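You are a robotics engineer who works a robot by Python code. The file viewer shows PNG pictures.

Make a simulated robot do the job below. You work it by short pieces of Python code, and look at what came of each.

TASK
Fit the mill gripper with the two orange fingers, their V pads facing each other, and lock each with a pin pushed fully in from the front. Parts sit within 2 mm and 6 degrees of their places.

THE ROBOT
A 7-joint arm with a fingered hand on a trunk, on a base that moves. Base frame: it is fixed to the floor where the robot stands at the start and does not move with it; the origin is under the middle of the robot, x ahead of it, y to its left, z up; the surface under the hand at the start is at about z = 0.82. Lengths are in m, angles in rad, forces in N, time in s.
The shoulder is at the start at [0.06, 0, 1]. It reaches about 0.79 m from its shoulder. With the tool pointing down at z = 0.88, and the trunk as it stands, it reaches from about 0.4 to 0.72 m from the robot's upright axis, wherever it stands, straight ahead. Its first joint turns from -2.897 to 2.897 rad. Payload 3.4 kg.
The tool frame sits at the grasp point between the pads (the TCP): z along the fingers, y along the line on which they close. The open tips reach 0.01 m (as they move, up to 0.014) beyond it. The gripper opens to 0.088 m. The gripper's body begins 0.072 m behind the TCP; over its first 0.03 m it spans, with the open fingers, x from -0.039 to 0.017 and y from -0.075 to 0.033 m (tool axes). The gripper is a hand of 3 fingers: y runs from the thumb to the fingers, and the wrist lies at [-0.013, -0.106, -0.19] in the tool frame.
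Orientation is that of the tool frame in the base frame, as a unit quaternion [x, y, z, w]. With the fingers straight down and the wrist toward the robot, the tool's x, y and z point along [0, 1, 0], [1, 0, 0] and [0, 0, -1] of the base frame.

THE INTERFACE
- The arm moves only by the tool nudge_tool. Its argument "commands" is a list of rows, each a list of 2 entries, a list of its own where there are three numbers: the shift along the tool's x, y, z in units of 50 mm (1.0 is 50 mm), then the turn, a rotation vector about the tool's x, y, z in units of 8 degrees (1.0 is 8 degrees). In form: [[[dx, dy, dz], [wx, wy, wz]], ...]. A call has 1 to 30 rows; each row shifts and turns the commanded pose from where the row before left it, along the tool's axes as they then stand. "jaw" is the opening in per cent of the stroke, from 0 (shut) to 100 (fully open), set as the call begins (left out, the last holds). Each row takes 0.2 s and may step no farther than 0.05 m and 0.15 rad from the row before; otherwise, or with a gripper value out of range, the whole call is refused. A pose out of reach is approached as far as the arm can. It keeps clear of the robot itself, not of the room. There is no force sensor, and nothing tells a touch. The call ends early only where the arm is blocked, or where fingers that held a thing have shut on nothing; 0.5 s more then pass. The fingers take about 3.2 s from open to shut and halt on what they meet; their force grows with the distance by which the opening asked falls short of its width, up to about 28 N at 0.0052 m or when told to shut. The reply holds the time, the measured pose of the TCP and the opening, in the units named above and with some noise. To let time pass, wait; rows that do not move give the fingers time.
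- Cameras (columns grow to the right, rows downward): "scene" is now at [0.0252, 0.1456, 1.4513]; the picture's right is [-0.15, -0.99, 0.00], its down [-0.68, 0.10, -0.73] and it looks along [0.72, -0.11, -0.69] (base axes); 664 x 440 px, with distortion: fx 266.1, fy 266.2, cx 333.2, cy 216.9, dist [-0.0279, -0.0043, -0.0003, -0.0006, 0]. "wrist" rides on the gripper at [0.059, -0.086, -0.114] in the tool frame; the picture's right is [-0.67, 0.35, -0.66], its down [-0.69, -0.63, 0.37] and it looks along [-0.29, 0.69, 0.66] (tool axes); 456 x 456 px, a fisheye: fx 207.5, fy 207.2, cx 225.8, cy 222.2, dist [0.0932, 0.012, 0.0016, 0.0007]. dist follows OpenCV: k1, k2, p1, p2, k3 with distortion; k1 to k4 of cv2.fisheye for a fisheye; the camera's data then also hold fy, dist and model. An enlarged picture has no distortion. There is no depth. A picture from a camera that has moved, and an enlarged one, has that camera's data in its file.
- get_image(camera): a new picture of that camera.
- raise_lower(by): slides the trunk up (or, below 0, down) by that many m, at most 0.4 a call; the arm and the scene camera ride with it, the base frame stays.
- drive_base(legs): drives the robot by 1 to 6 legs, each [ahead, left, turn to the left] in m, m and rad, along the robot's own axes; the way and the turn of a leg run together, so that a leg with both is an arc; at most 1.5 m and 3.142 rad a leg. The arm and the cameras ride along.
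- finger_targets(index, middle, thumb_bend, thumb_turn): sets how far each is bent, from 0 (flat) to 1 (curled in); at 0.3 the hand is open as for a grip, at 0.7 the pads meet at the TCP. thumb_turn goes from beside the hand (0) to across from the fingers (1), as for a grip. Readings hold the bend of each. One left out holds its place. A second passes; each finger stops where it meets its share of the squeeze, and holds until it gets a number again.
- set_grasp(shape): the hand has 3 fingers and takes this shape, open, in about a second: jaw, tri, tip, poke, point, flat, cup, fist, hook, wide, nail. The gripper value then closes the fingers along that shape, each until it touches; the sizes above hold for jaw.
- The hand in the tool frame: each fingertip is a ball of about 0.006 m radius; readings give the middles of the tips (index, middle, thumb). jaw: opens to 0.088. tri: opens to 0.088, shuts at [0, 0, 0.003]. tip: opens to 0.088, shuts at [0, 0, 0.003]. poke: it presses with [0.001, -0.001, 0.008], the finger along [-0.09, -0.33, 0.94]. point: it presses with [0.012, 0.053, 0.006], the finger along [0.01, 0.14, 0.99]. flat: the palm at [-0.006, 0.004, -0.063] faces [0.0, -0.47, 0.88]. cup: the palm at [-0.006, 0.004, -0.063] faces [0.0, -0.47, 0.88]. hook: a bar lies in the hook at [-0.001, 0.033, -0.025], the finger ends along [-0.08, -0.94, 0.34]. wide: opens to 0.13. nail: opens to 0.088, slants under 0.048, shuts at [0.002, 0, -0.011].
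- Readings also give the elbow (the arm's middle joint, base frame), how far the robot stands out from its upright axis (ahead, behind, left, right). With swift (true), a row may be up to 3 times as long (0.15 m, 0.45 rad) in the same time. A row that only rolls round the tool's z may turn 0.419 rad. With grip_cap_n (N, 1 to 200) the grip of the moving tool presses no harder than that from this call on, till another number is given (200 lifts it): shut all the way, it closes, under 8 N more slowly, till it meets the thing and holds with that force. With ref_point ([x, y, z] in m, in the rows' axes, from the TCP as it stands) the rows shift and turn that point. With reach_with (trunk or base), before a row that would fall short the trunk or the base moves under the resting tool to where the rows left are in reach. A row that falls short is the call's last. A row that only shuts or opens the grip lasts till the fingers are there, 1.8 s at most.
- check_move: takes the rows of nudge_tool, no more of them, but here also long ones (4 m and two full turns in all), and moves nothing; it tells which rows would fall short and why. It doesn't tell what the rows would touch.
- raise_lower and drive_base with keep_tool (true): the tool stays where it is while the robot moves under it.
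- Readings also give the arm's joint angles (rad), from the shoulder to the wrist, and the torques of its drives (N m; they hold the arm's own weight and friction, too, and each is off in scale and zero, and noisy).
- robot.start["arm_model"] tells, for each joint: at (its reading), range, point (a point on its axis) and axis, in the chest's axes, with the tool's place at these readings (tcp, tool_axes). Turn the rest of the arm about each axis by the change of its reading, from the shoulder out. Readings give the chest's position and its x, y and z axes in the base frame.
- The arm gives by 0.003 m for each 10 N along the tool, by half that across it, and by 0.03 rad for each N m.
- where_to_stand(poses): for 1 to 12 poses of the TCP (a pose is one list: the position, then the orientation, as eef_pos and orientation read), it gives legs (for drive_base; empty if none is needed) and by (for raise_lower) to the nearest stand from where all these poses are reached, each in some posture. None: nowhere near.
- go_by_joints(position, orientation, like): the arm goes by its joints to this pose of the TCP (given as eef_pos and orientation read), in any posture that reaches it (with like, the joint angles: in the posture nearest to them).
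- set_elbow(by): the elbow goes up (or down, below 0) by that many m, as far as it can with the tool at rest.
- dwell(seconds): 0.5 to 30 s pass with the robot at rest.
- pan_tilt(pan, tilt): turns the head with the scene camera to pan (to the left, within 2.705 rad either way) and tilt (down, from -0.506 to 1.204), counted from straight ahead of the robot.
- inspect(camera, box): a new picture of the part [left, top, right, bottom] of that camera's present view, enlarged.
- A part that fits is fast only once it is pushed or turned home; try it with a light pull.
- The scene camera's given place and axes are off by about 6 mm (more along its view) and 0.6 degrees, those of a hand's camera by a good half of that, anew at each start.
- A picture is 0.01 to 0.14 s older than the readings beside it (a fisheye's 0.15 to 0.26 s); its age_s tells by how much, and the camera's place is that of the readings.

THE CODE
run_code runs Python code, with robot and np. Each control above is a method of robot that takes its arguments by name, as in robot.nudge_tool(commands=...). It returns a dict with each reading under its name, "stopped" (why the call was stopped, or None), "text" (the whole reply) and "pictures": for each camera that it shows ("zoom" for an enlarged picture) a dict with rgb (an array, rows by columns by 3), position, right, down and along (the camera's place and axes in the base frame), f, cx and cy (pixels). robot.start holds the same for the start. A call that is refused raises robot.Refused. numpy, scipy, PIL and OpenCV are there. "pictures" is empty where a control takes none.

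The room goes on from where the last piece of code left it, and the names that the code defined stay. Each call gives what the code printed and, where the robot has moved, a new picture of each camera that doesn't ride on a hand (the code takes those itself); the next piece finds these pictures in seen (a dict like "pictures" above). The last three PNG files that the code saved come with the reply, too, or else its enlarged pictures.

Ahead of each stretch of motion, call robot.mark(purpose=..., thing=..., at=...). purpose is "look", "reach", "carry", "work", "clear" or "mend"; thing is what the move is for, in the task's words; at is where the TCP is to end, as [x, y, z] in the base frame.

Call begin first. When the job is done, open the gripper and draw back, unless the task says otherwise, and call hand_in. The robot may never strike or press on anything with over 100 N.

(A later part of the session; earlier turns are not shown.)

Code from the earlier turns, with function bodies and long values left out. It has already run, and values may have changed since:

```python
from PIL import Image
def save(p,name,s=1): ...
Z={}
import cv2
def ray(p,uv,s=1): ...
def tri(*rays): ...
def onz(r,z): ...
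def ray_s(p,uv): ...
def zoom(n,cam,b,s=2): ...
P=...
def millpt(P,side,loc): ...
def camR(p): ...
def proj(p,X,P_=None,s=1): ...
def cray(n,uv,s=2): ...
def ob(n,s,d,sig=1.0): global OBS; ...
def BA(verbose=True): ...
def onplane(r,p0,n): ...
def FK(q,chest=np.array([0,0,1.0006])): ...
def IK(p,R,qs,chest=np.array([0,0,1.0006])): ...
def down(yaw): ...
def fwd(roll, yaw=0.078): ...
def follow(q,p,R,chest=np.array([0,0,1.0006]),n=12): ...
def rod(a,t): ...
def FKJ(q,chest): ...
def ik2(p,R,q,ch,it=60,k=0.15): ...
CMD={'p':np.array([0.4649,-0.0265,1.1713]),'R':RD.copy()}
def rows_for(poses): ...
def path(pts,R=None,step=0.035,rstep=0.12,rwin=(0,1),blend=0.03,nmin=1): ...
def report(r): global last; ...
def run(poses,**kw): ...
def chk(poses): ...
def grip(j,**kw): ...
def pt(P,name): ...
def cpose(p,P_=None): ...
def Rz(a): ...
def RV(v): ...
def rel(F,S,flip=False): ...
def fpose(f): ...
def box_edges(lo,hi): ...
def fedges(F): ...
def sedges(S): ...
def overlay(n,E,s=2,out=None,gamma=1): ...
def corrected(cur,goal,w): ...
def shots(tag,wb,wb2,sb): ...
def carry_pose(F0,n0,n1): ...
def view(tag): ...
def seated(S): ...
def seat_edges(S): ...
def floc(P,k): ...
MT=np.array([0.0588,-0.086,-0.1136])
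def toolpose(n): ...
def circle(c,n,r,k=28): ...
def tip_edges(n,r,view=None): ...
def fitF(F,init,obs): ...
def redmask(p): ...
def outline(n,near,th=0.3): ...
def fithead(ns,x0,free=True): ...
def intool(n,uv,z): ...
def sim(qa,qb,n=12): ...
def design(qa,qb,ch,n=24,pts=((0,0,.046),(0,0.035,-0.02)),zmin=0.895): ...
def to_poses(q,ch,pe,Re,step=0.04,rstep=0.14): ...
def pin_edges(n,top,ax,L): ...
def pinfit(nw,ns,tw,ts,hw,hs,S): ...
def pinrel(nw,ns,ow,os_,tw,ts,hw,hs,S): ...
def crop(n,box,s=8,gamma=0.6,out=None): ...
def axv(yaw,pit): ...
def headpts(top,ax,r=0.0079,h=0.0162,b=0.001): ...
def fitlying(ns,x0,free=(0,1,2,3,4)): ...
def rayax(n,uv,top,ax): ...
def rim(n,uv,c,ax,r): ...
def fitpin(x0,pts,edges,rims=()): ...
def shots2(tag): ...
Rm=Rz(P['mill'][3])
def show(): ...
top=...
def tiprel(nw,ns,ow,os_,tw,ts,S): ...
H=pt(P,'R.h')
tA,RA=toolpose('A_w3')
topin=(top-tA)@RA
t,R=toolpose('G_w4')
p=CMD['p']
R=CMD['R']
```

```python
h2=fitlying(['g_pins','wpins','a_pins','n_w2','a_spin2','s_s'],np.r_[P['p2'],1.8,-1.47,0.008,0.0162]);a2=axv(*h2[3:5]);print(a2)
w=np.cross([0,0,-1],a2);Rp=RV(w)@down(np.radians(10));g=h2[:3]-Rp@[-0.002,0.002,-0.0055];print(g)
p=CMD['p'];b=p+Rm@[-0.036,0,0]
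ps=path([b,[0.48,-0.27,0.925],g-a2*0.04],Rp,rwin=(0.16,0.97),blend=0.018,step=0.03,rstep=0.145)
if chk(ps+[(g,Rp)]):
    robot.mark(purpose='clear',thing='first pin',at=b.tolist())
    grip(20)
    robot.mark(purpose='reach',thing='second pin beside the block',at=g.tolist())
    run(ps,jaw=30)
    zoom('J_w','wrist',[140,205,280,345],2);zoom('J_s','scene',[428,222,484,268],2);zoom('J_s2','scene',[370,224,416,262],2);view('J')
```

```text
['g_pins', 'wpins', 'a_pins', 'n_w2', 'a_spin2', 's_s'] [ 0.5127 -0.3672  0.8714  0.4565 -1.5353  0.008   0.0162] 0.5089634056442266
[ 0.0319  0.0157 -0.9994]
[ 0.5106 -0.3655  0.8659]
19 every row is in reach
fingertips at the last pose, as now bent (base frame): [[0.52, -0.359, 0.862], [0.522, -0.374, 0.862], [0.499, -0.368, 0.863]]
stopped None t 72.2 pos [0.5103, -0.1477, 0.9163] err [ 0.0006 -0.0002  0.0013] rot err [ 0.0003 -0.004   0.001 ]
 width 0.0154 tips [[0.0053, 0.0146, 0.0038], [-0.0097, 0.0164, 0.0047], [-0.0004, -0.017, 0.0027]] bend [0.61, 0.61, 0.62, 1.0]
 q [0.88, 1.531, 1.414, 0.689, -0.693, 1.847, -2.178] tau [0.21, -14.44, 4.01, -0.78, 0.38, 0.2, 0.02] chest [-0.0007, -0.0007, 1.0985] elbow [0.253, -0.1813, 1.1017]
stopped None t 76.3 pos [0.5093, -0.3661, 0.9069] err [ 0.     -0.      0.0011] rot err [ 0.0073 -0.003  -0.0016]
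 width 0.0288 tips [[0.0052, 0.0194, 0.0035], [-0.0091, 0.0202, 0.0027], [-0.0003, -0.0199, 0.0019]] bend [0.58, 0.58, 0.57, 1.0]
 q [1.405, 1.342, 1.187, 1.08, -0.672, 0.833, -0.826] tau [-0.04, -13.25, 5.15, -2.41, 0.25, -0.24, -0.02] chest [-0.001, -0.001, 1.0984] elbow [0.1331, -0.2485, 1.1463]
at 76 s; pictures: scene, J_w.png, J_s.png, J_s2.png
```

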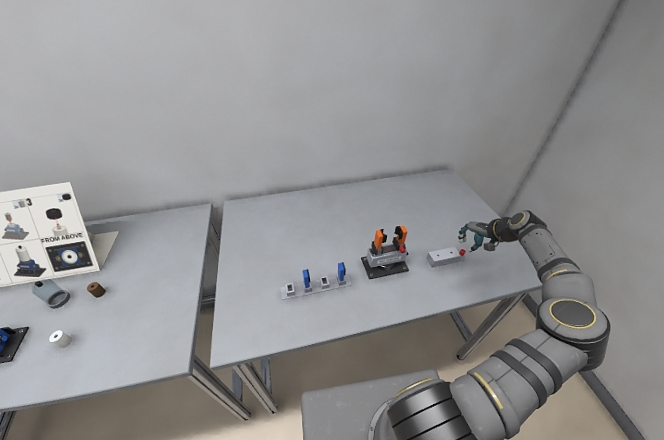

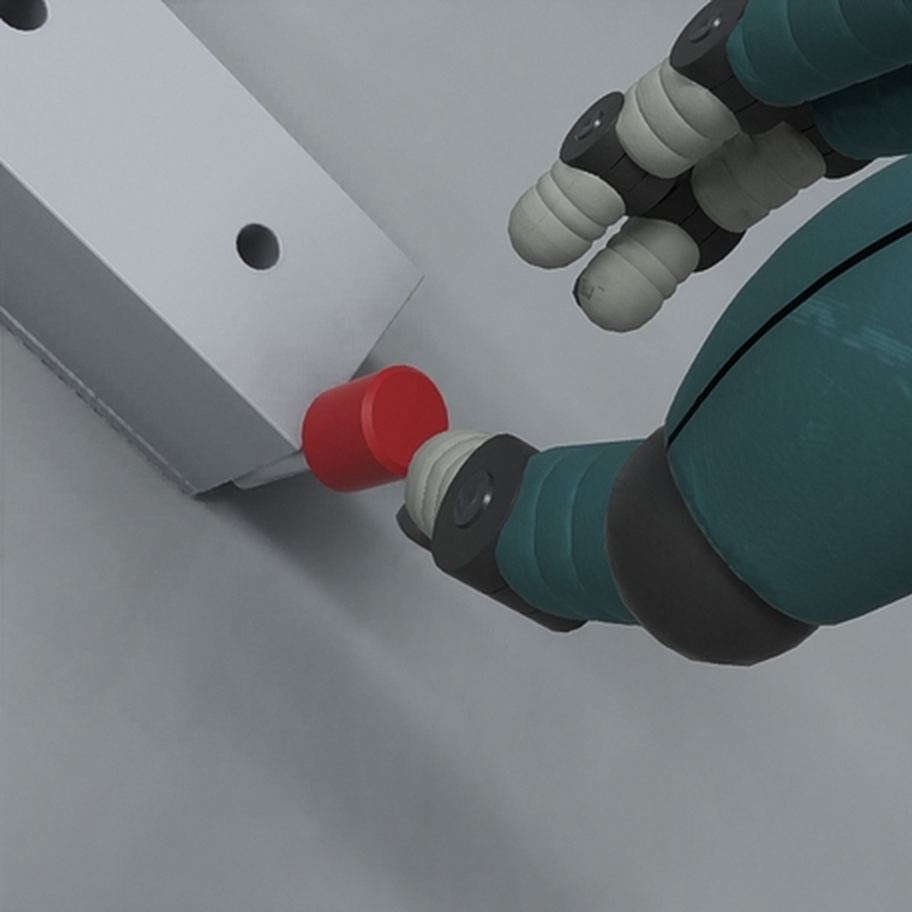

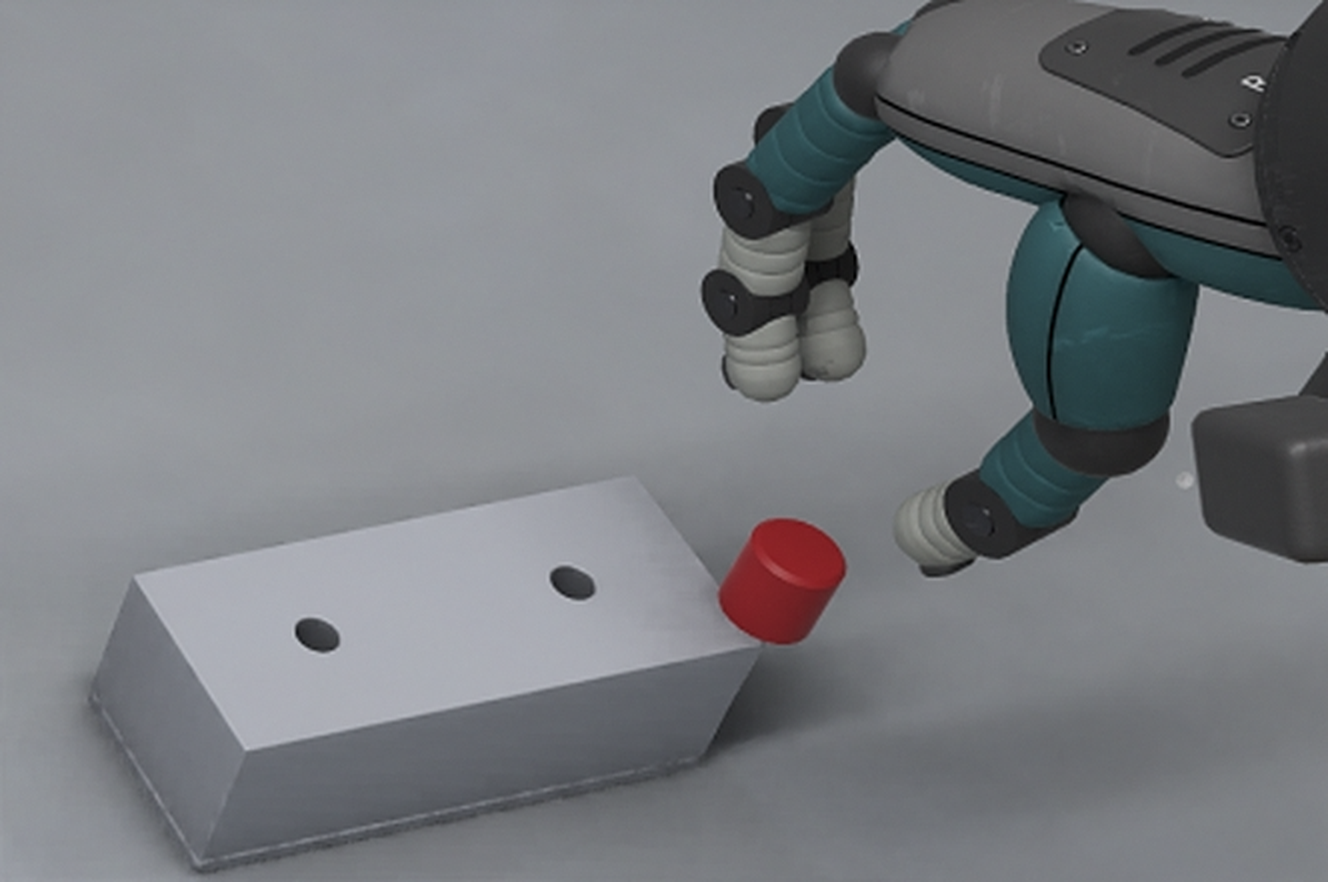

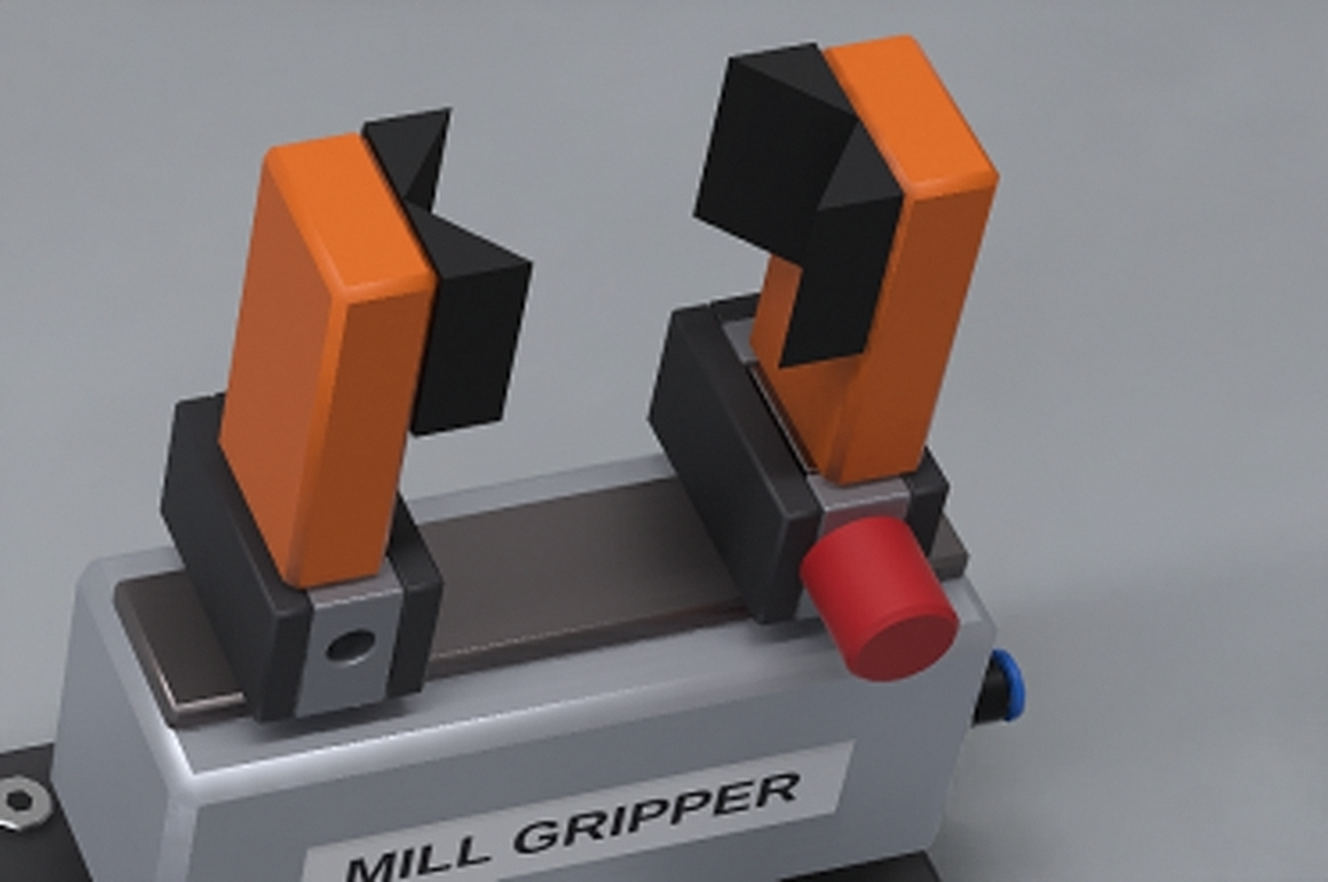

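```python
zoom('J_w2','wrist',[150,250,215,315],2);view('J')
ob('J_w',2,{'blk.br':(424,277),'blk.fr':(299,451),'h2':(259,247),'blk.frd':(193,494),'p2':(410,416)})
ob('J_s',2,{'blk.br':(633,476),'blk.fl':(246,751),'blk.bl':(134,576),'h2':(573,583),'p2':(800,550)})
BA(False);print(P['p2'],P['vJ'])
h2=fithead(['g_pins','wpins','a_pins','n_w2','a_spin2','s_s','J_s'],np.r_[P['p2'],0,0.05,0.0079,0.017],5)
t,R=toolpose('J_w');print((t-CMD['p'])*1000,(h2[:3]-t)@R,(P['p2']-t)@R)
Rb=Rz(P['blk'][3])
for ay in (0,0.03,0.06,0.09):
    from scipy.optimize import brentq
    def sd(axx):
        a=Rb@np.array([axx,ay,-1]);a/=np.linalg.norm(a);o,d=cray('J_w',(255,487));c=np.cross(d,a);return np.dot(P['p2']-o,c)/np.linalg.norm(c)
    print(ay,[round(brentq(lambda x:sd(x)-s*0.0029,-1,1),3) for s in(1,-1)])
print((P['p2']-pt(P,'blk.fr'))@Rb)
Rm=Rz(P['mill'][3]);H=pt(P,'R.h');overlay('J_s2',circle(H,Rm[:,0],0.008)+circle(H-Rm[:,0]*0.0162,Rm[:,0],0.007)+circle(pt(P,'L.h'),Rm[:,0],0.0035))
```

```text
rms 0.7105797985724025 [('j_w2', 'R.ibr', array([2.8, 1.8])), ('c_w2', 'L.ibl', array([ 1.6, -2.8])), ('c_w', 'F1c.rb', array([-2.7,  1.3])), ('j_w2', 'R.br', array([-2.1, -1.6]))]
[ 0.5131 -0.3676  0.8713] [-0.0011 -0.0002 -0.0003  0.0005 -0.0009  0.    ]
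[ 0.5126 -0.3671  0.8719  0.0543 -0.0111] 0.7540255455963804
[ 0.1208  1.7085 -0.4411] [-0.0038  0.0015  0.0335] [-0.0044  0.0019  0.0342]
0 [0.082, -0.215]
0.03 [0.038, -0.289]
0.06 [-0.005, -0.363]
0.09 [-0.048, -0.438]
[ 0.0066 -0.0058  0.0159]
at 76 s; pictures: J_w2.png, J_s2_o.png
```

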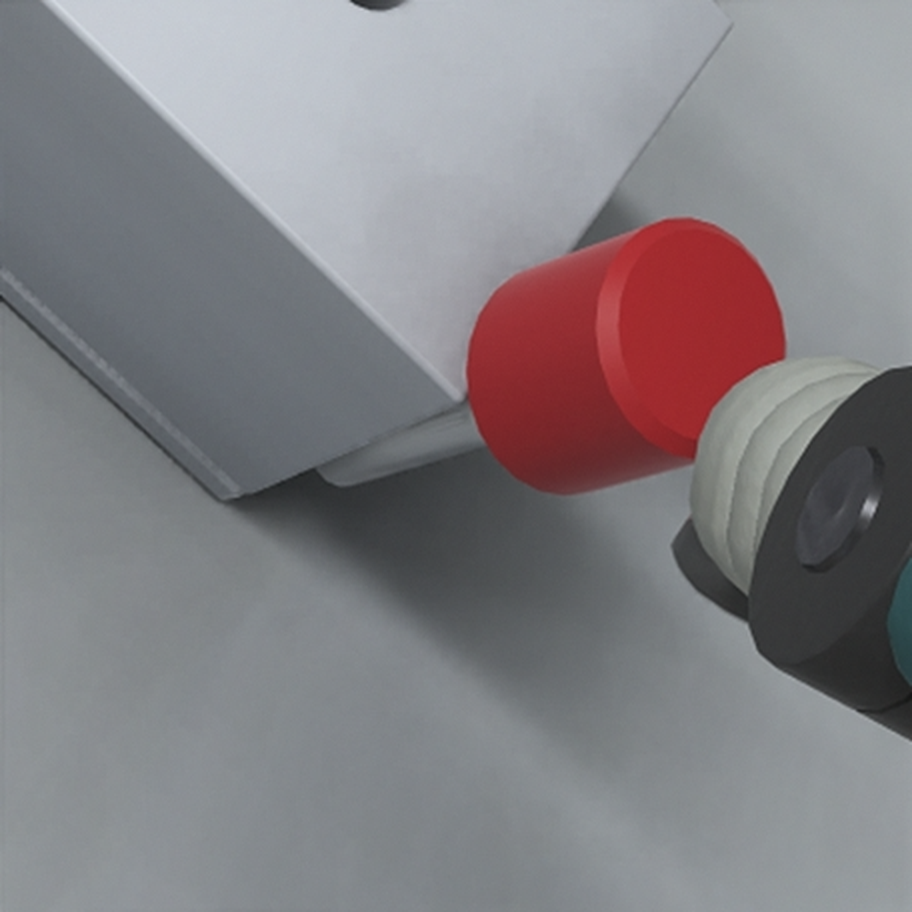

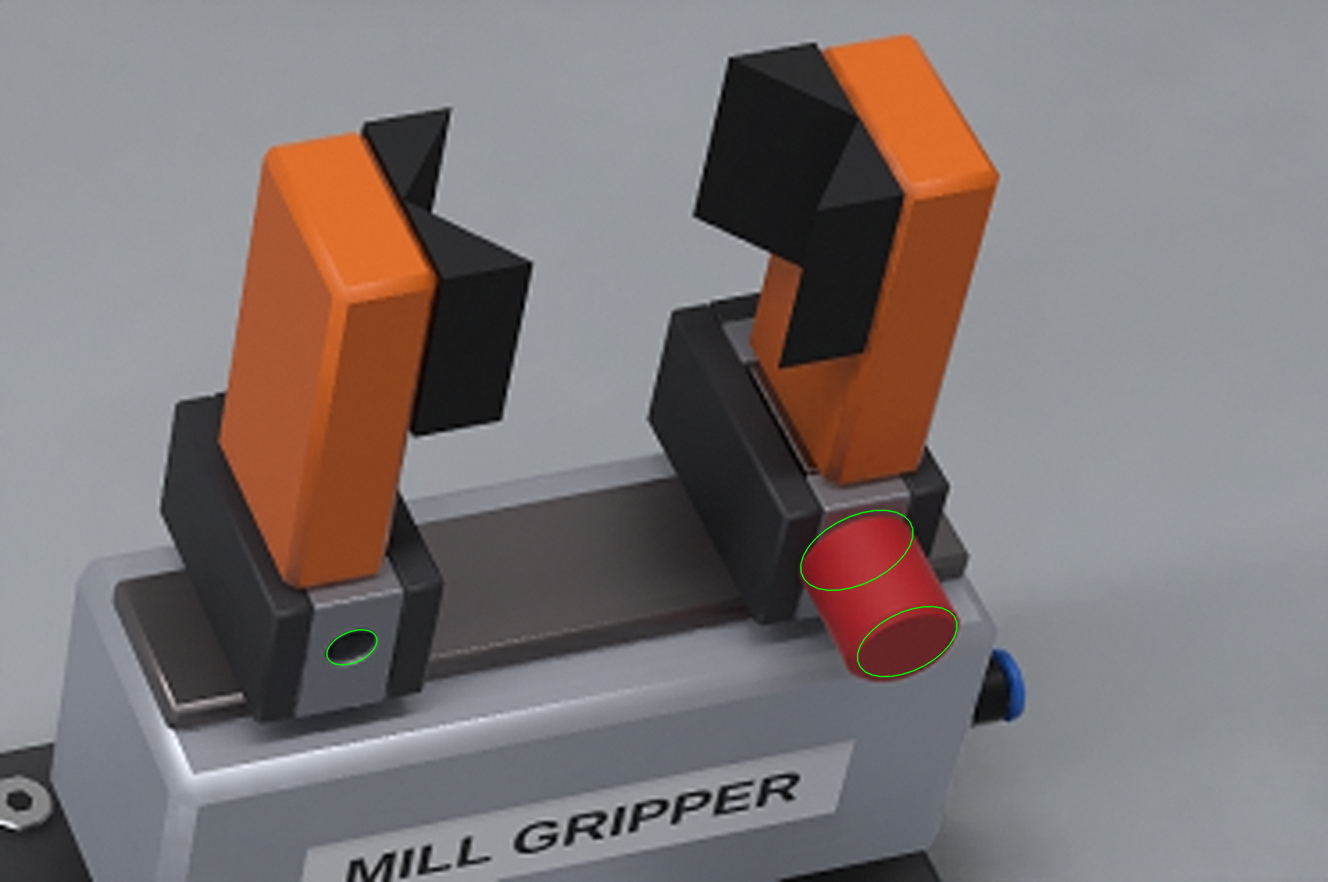

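```python
a2=np.array([-0.008,0.06,-1]);a2/=np.linalg.norm(a2)
Rp=RV(np.cross([0,0,-1],a2))@down(np.radians(10))
g=P['p2']-Rp@[-0.002,0.002,-0.0052]-(t-CMD['p'])*0.8
robot.mark(purpose='reach',thing='second pin beside the block',at=g.tolist())
run(path([g],Rp,step=0.014))
zoom('K_w','wrist',[180,215,280,315],2);zoom('K_s','scene',[436,230,484,270],2);view('K')
```

```text
stopped None t 77.6 pos [0.5106, -0.3678, 0.8667] err [-0.0001 -0.0007  0.0002] rot err [ 0.0021 -0.0025 -0.0018]
 width 0.0288 tips [[0.0052, 0.0194, 0.0035], [-0.0091, 0.0202, 0.0027], [-0.0003, -0.0199, 0.0019]] bend [0.58, 0.58, 0.57, 1.0]
 q [1.333, 1.435, 1.15, 0.949, -0.661, 0.871, -0.873] tau [0.4, -14.68, 4.75, -1.99, 0.21, -0.27, 0.08] chest [-0.001, -0.001, 1.0984] elbow [0.1525, -0.2444, 1.1229]
at 78 s; pictures: scene, K_w.png, K_s.png
```

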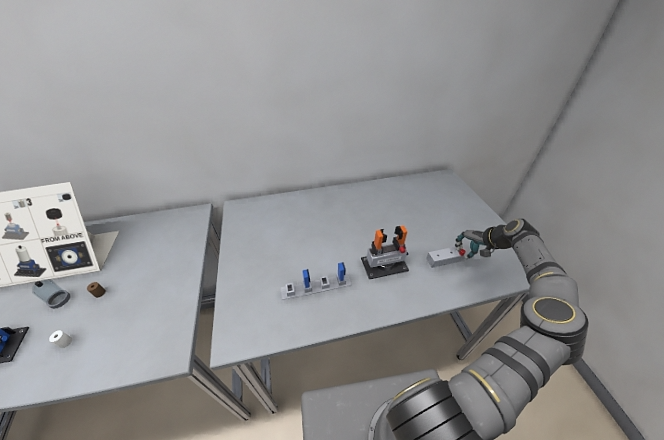

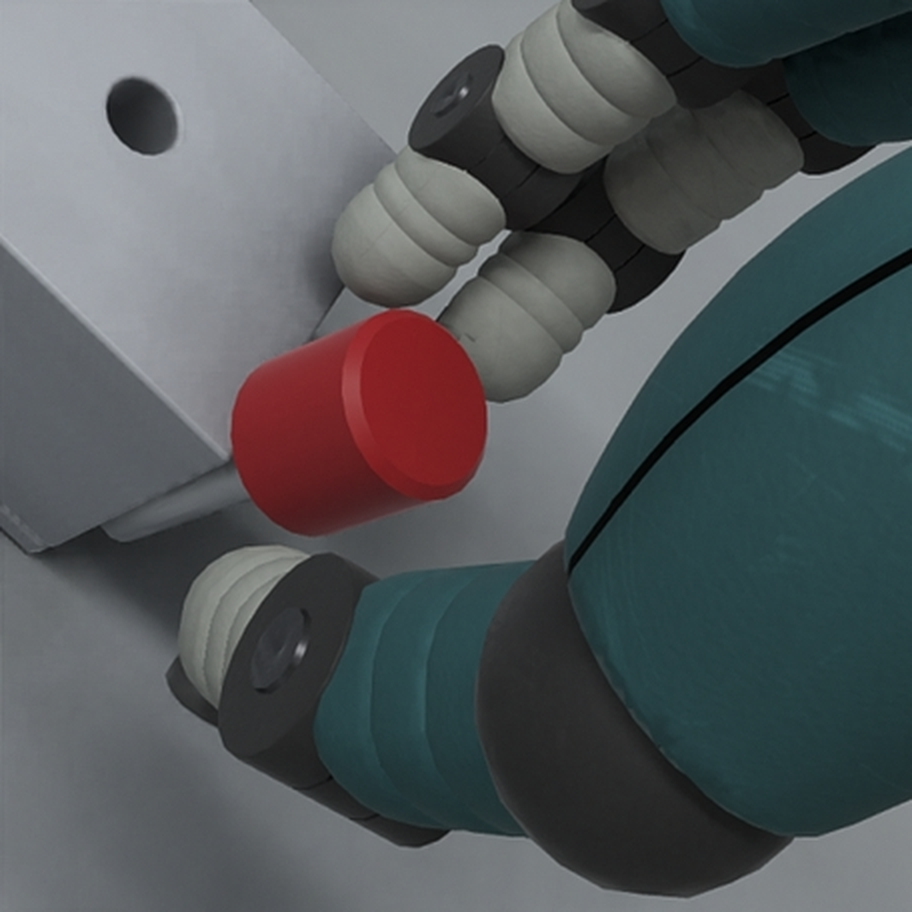

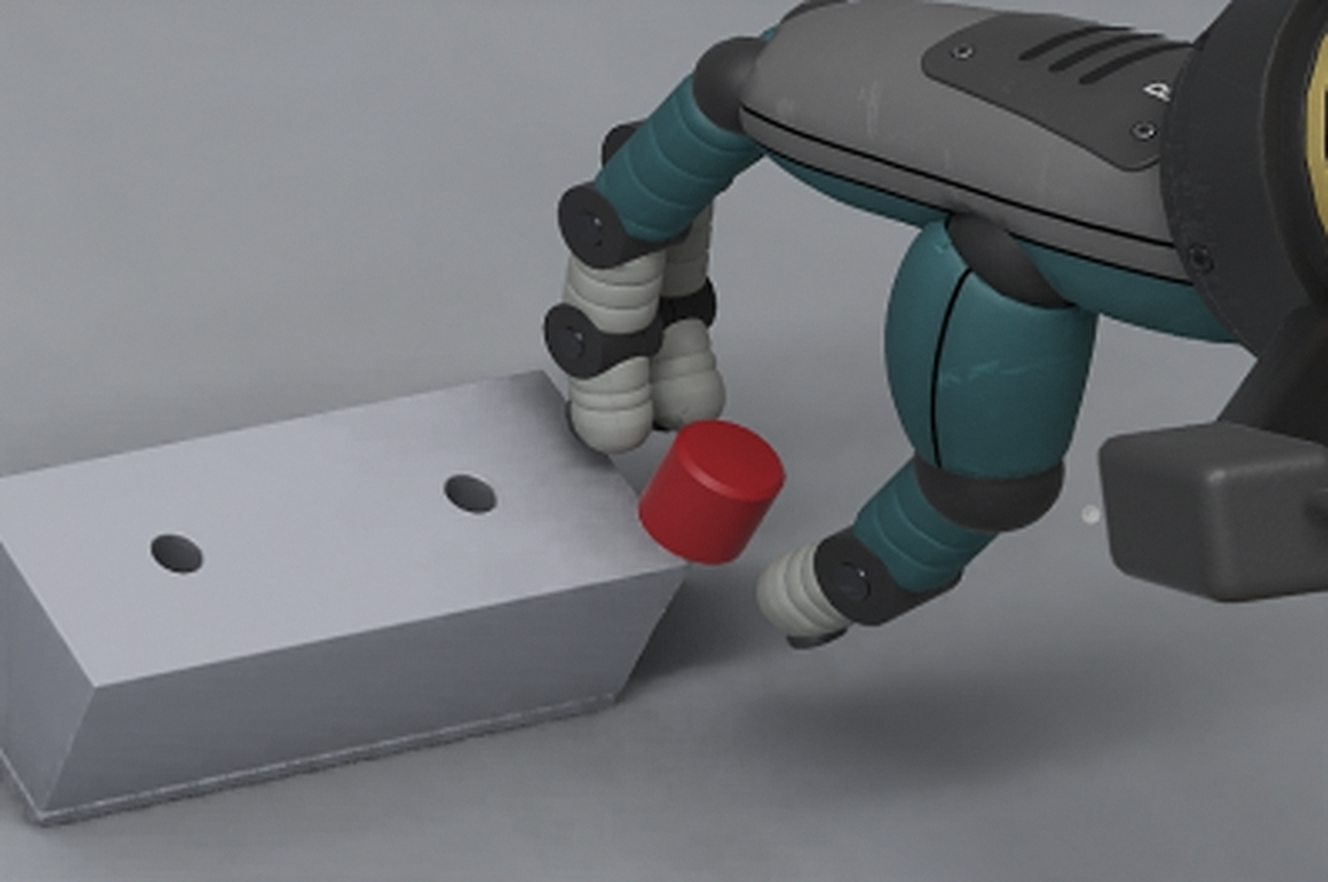

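```python
x=intool('K_w',(423,400),-0.005);print(x)
sh=np.array([x[0]+0.002,x[1]-0.0018,0])*0.8;print(sh)
run([(CMD['p']+CMD['R']@sh,CMD['R'])],jaw=24)
zoom('M_w','wrist',[180,215,280,315],2);view('M')
```

```text
[-0.0003  0.0023 -0.005 ]
[0.0014 0.0004 0.    ]
stopped None t 78.4 pos [0.5102, -0.3664, 0.8668] err [-0.0007 -0.0007  0.0002] rot err [-0.0007 -0.0027 -0.0033]
 width 0.0235 tips [[0.0044, 0.0142, 0.0015], [-0.0096, 0.0164, 0.0022], [0.0012, -0.0124, 0.0016]] bend [0.64, 0.61, 0.61, 1.0]
 q [1.337, 1.433, 1.15, 0.956, -0.661, 0.867, -0.869] tau [0.09, -14.2, 5.01, -2.24, 0.3, -0.21, 0.01] chest [-0.001, -0.001, 1.0984] elbow [0.1517, -0.248, 1.1215]
at 78 s; pictures: scene, M_w.png
```

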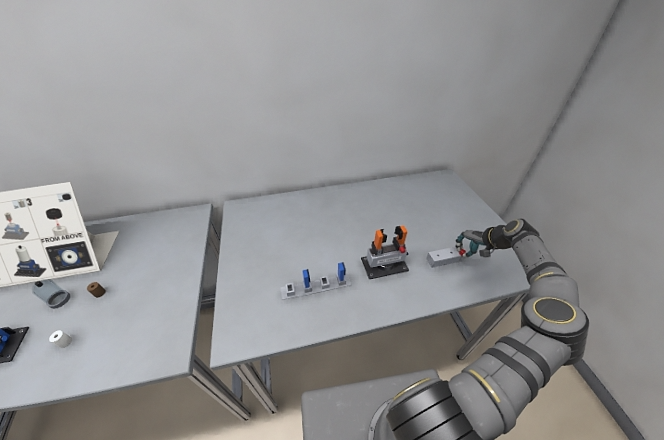

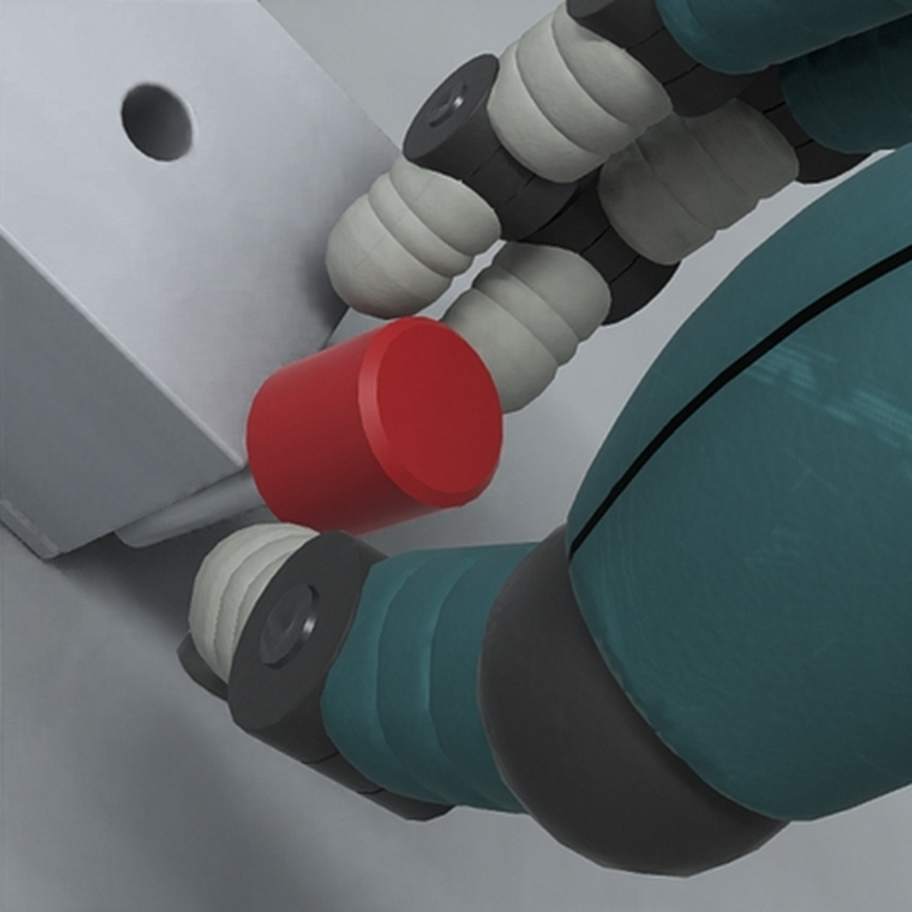

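```python
grip(8,grip_cap_n=16)
zoom('N_w','wrist',[180,215,280,315],2);zoom('N_s','scene',[436,230,484,270],2);
```

```text
stopped None t 79.5 pos [0.5102, -0.3664, 0.8668] err [-0.0007 -0.0007  0.0002] rot err [-0.0007 -0.0027 -0.0033]
 width 0.0113 tips [[0.0044, 0.0094, 0.0032], [-0.0091, 0.012, 0.0033], [0.0013, -0.0087, 0.0013]] bend [0.67, 0.65, 0.65, 1.0]
 q [1.337, 1.433, 1.15, 0.956, -0.661, 0.867, -0.871] tau [0.06, -14.44, 5.04, -2.1, 0.29, -0.21, 0.03] chest [-0.001, -0.001, 1.0984] elbow [0.1517, -0.248, 1.1215]
at 80 s; pictures: scene, N_w.png, N_s.png
```

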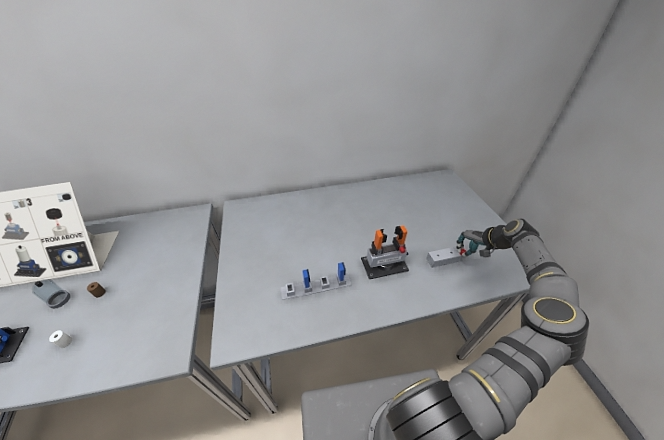

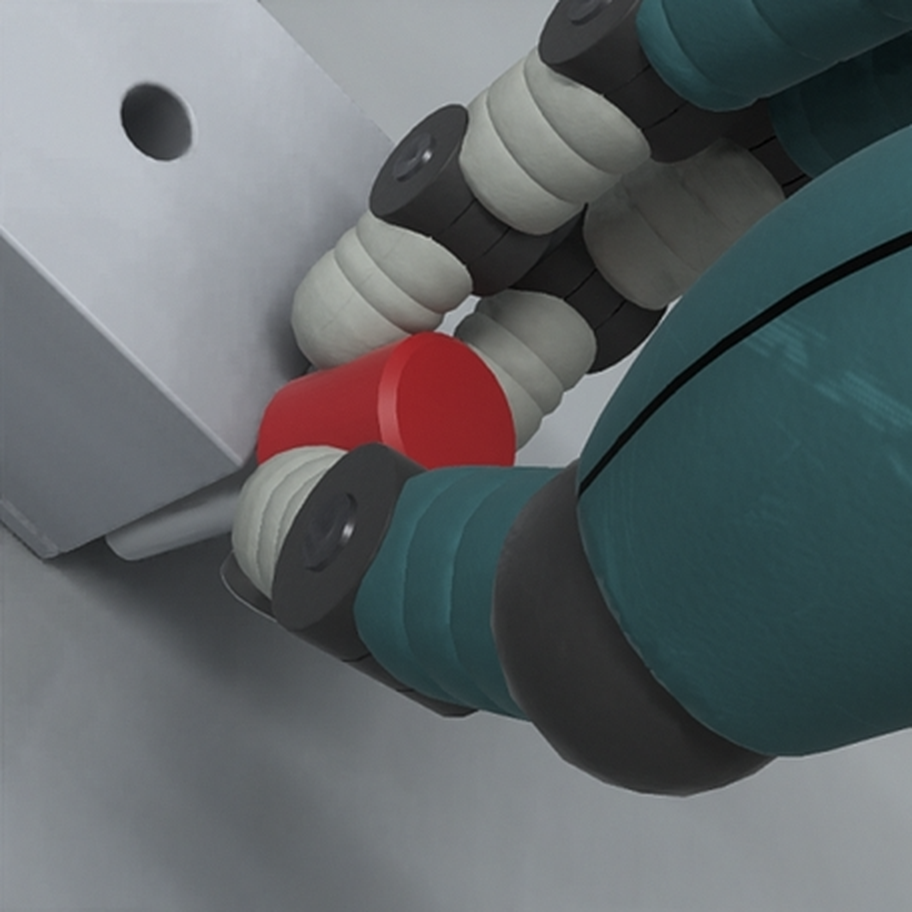

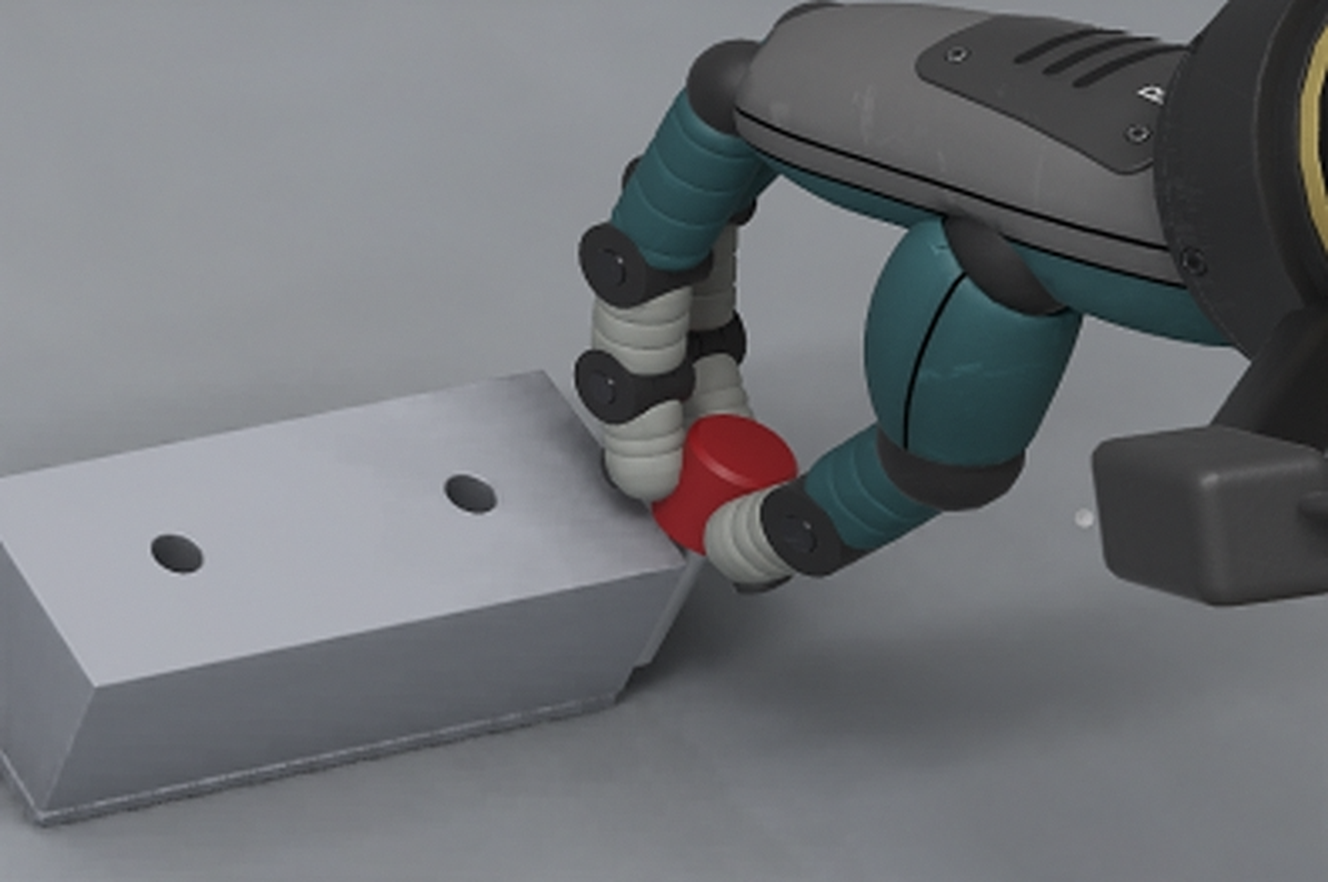

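```python
Rm=Rz(P['mill'][3]);H=pt(P,'L.h');ch=np.array(last['chest position']);qn=np.array(last['joint angles'])
RI=fwd(np.radians(100),P['mill'][3]+0.035)
pre=H+Rm@[-0.02,0,0]-RI@[-0.003,0.001,0.0395]
p=CMD['p'];R=CMD['R']
up=[(p+[0,-y,z],R) for y,z in ((0.003,0.006),(0.005,0.02),(0.006,0.04),(0.004,0.062))]
qa,e,_=ik2(up[-1][0],R,qn.copy(),ch)
qi,e2,_=ik2(pre,RI,np.array([1.4,1.0,.6,2.15,-1.85,-1.0,-1.5]),ch);print(qa,qi,e,e2)
qq=design(qa,qi,ch,zmin=0.885)
for q in qq[::2]:
    p_,R_,J,_=FKJ(q,ch);print(q.round(2),'tcp',p_.round(3),'tip',(p_+R_@[0,0,.043]).round(3),'cam',(p_+R_@MT).round(3))
keep=dict(CMD);CMD['p']=up[-1][0];ps=up+to_poses(qq,ch,pre,RI);CMD.update(keep);chk(ps)
for a in (1.2,-1.2):
    print(robot.check_move(commands=rows_for(ps)+[[[0,0,1.0],[0,0,0]],[[0,0,0],(np.array([0,.6,.8])*a/np.radians(8)).tolist()]])['text'])
```

```text
[ 1.3038  1.2575  1.0473  0.9437 -0.4562  0.936  -0.8917] [ 1.2396  0.9322  0.4666  2.1389 -1.7808 -1.1225 -1.5197] 9.244421385932373e-12 2.3634474190001247e-13
[ 1.3   1.26  1.05  0.94 -0.46  0.94 -0.89] tcp [ 0.511 -0.37   0.929] tip [ 0.511 -0.367  0.886] cam [ 0.417 -0.334  1.045]
[ 1.37  1.13  1.04  1.19 -0.53  0.75 -0.93] tcp [ 0.511 -0.361  0.938] tip [ 0.512 -0.367  0.896] cam [ 0.409 -0.312  1.044]
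[ 1.44  1.02  1.04  1.42 -0.61  0.57 -0.98] tcp [ 0.508 -0.347  0.944] tip [ 0.512 -0.361  0.903] cam [ 0.397 -0.292  1.035]
[ 1.49  0.93  1.04  1.63 -0.69  0.37 -1.02] tcp [ 0.506 -0.331  0.946] tip [ 0.513 -0.35   0.909] cam [ 0.384 -0.275  1.022]
[ 1.54  0.86  1.02  1.8  -0.79  0.16 -1.06] tcp [ 0.504 -0.315  0.947] tip [ 0.517 -0.339  0.913] cam [ 0.37  -0.263  1.004]
[ 1.57  0.81  0.99  1.94 -0.91 -0.05 -1.11] tcp [ 0.498 -0.301  0.946] tip [ 0.517 -0.327  0.917] cam [ 0.355 -0.259  0.984]
[ 1.6   0.77  0.92  2.06 -1.05 -0.28 -1.16] tcp [ 0.486 -0.287  0.941] tip [ 0.511 -0.314  0.917] cam [ 0.336 -0.26   0.962]
[ 1.61  0.75  0.82  2.15 -1.2  -0.5  -1.21] tcp [ 0.468 -0.269  0.934] tip [ 0.498 -0.294  0.915] cam [ 0.314 -0.262  0.94 ]
[ 1.6   0.74  0.7   2.22 -1.36 -0.7  -1.27] tcp [ 0.448 -0.244  0.927] tip [ 0.482 -0.265  0.912] cam [ 0.294 -0.258  0.921]
[ 1.55  0.76  0.6   2.25 -1.51 -0.87 -1.33] tcp [ 0.434 -0.211  0.922] tip [ 0.472 -0.227  0.911] cam [ 0.286 -0.25   0.905]
[ 1.48  0.8   0.53  2.25 -1.62 -0.99 -1.39] tcp [ 0.433 -0.173  0.92 ] tip [ 0.474 -0.183  0.912] cam [ 0.294 -0.237  0.893]
[ 1.37  0.86  0.48  2.2  -1.71 -1.07 -1.45] tcp [ 0.442 -0.131  0.918] tip [ 0.485 -0.133  0.914] cam [ 0.32  -0.218  0.882]
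[ 1.24  0.93  0.47  2.14 -1.78 -1.12 -1.52] tcp [ 0.456 -0.083  0.915] tip [ 0.499 -0.078  0.915] cam [ 0.354 -0.19   0.872]
23 every row is in reach
fingertips at the last pose, as now bent (base frame): [[0.458, -0.074, 0.908], [0.458, -0.069, 0.923], [0.459, -0.092, 0.916]]
every row is in reach
fingertips at the last pose, as now bent (base frame): [[0.507, -0.066, 0.917], [0.517, -0.073, 0.926], [0.505, -0.083, 0.908]]
every row is in reach
fingertips at the last pose, as now bent (base frame): [[0.514, -0.074, 0.907], [0.505, -0.062, 0.909], [0.506, -0.081, 0.924]]
at 80 s; pictures: scene
```

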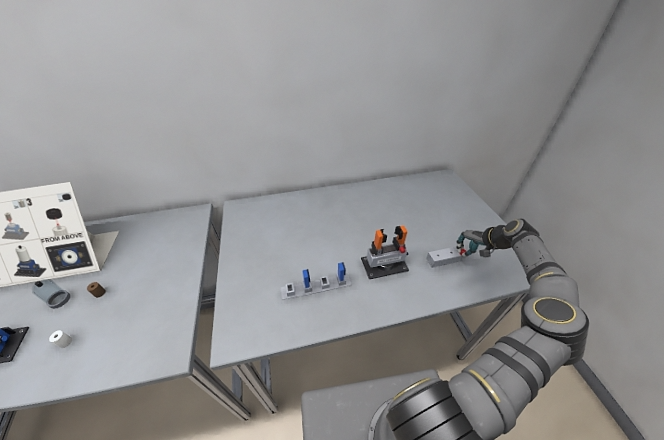

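```python
robot.mark(purpose='carry',thing='second pin to the left socket hole',at=pre.tolist())
run(ps)
shots('O',[130,200,280,350],[165,235,240,310],[358,232,406,276]);view('O')
```

```text
stopped None t 84.6 pos [0.4554, -0.0811, 0.9129] err [-0.0007  0.0017 -0.002 ] rot err [-0.0027 -0.0014 -0.0025]
 width 0.0104 tips [[0.0055, 0.0078, 0.0021], [-0.0095, 0.0127, 0.0022], [-0.0001, -0.0096, 0.0018]] bend [0.69, 0.65, 0.66, 1.0]
 q [1.396, 1.019, 0.609, 2.135, -1.899, -0.997, -1.487] tau [-0.29, -8.86, 3.2, -1.19, 0.01, -0.71, 0.05] chest [-0.0001, -0.0007, 1.0994] elbow [0.1188, -0.2285, 1.2132]
cam [ 0.0613 -0.0853 -0.1149]
at 85 s; pictures: scene, O_w.png, O_w2.png, O_s.png
```

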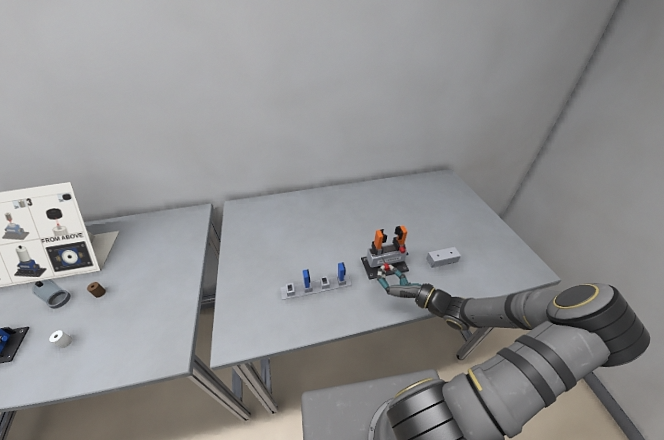

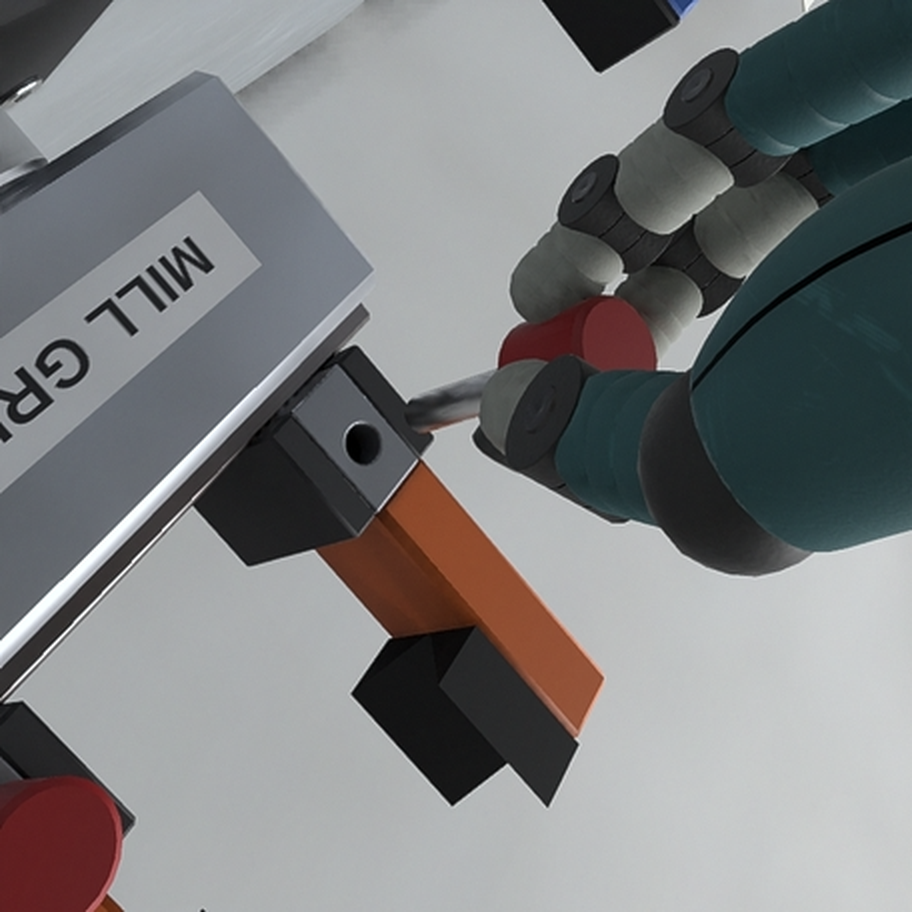

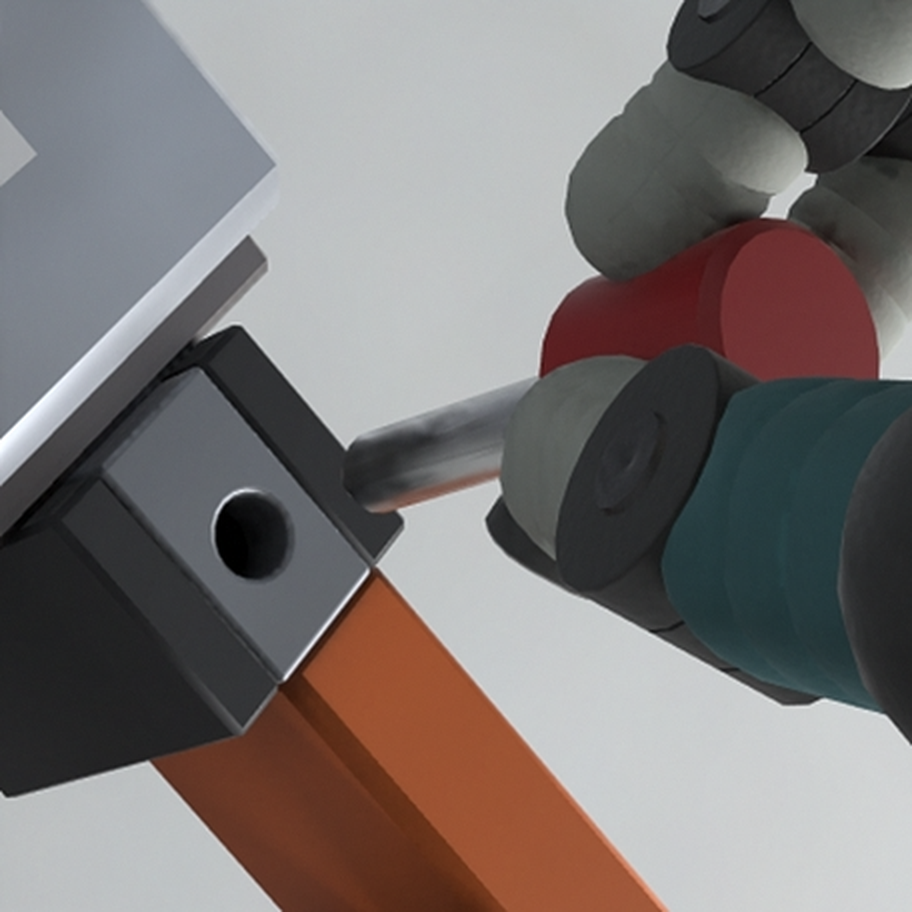

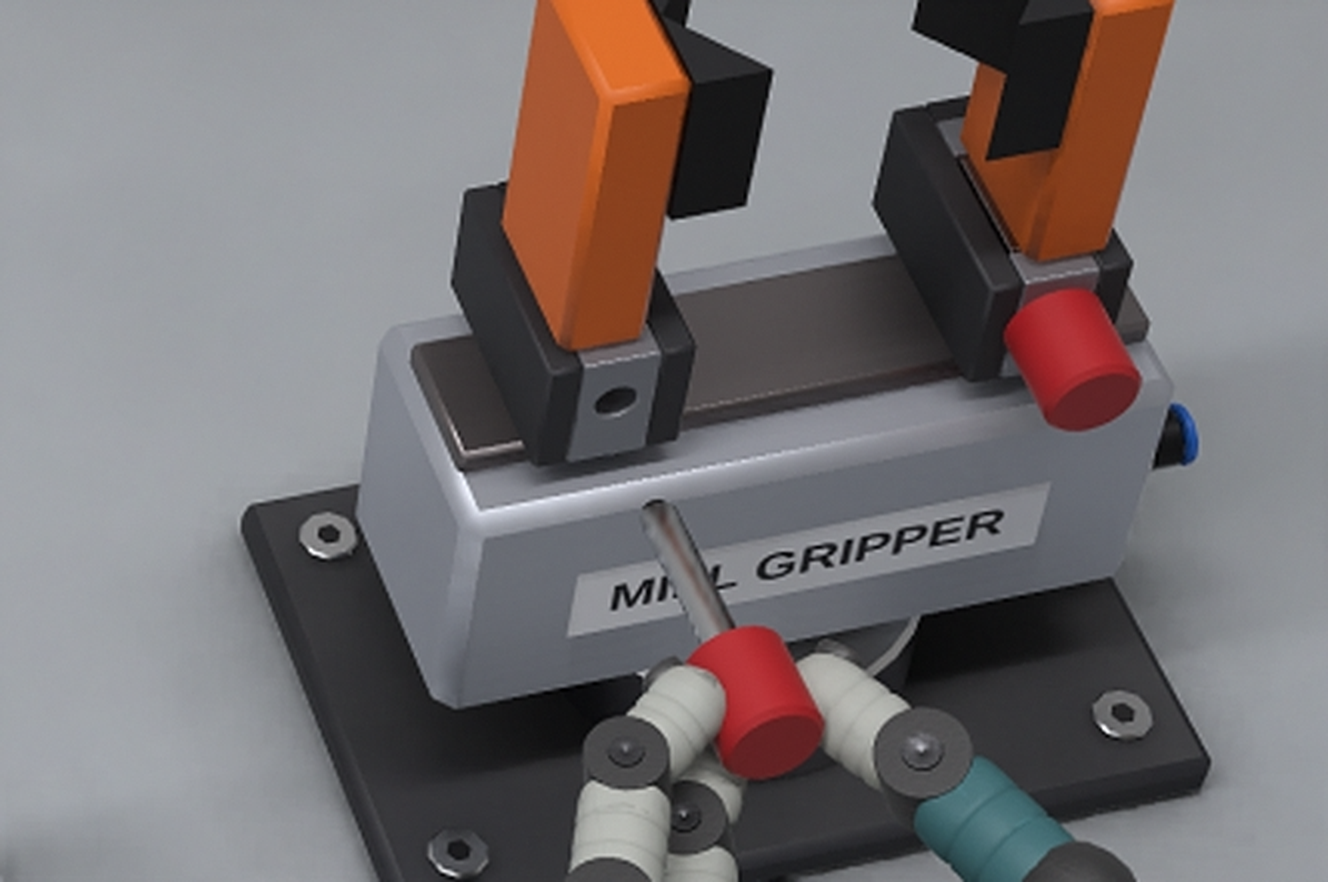

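```python
ob('O_w2',2,{'L.h':(253,534),'L.fl':(370,567),'L.fr':(280,683),'L.dl':(200,366),'L.dr':(101,470)})
ob('O_w',2,{'F1g.tf':(548,808),'F1g.rf':(579,743),'F1g.tfd':(439,685),'F1g.rfd':(476,626),'F1g.tb':(452,806),'F1g.tbd':(351,694)})
ob('O_s',2,{'L.h':(616,402),'sBL':(329,535),'sFL':(459,850),'sFR':(1123,714)})
BA(False);Rm=Rz(P['mill'][3]);H=pt(P,'L.h')
tip,top,ax=pinrel('O_w2','O_s',(253,534),(616,402),(375,474),(660,514),(800,326),(772,748),'L')
t,R=toolpose('O_w2');print((top-t)@R,(tip-t)@R,(t-CMD['p'])*1000)
for n in('O_w2','O_s'): overlay(n,pin_edges(n,top,ax,0.0448)+circle(H,Rm[:,0],0.0035))
```

```text
rms 0.7032862566292931 [('j_w2', 'R.ibr', array([2.8, 1.8])), ('c_w2', 'L.ibl', array([ 1.6, -2.9])), ('c_w', 'F1c.rb', array([-2.7,  1.3])), ('j_w2', 'R.br', array([-2.2, -1.6]))]
shift [-0.8594  0.6515] [-1.0054 -0.8599]
[0.0007, 0.0007] [0.0005, 0.0005] L 0.045037430909551486 tip-hole mm [-20.0229  -0.302   -1.9721] top [-65.0417   0.0626  -0.7284] axis [ 0.9996 -0.0081 -0.0276]
[-0.0043  0.0039 -0.005 ] [-0.0026  0.0023  0.04  ] [-0.424  -1.3486 -1.724 ]
at 85 s; pictures: O_w2_o.png, O_s_o.png
```

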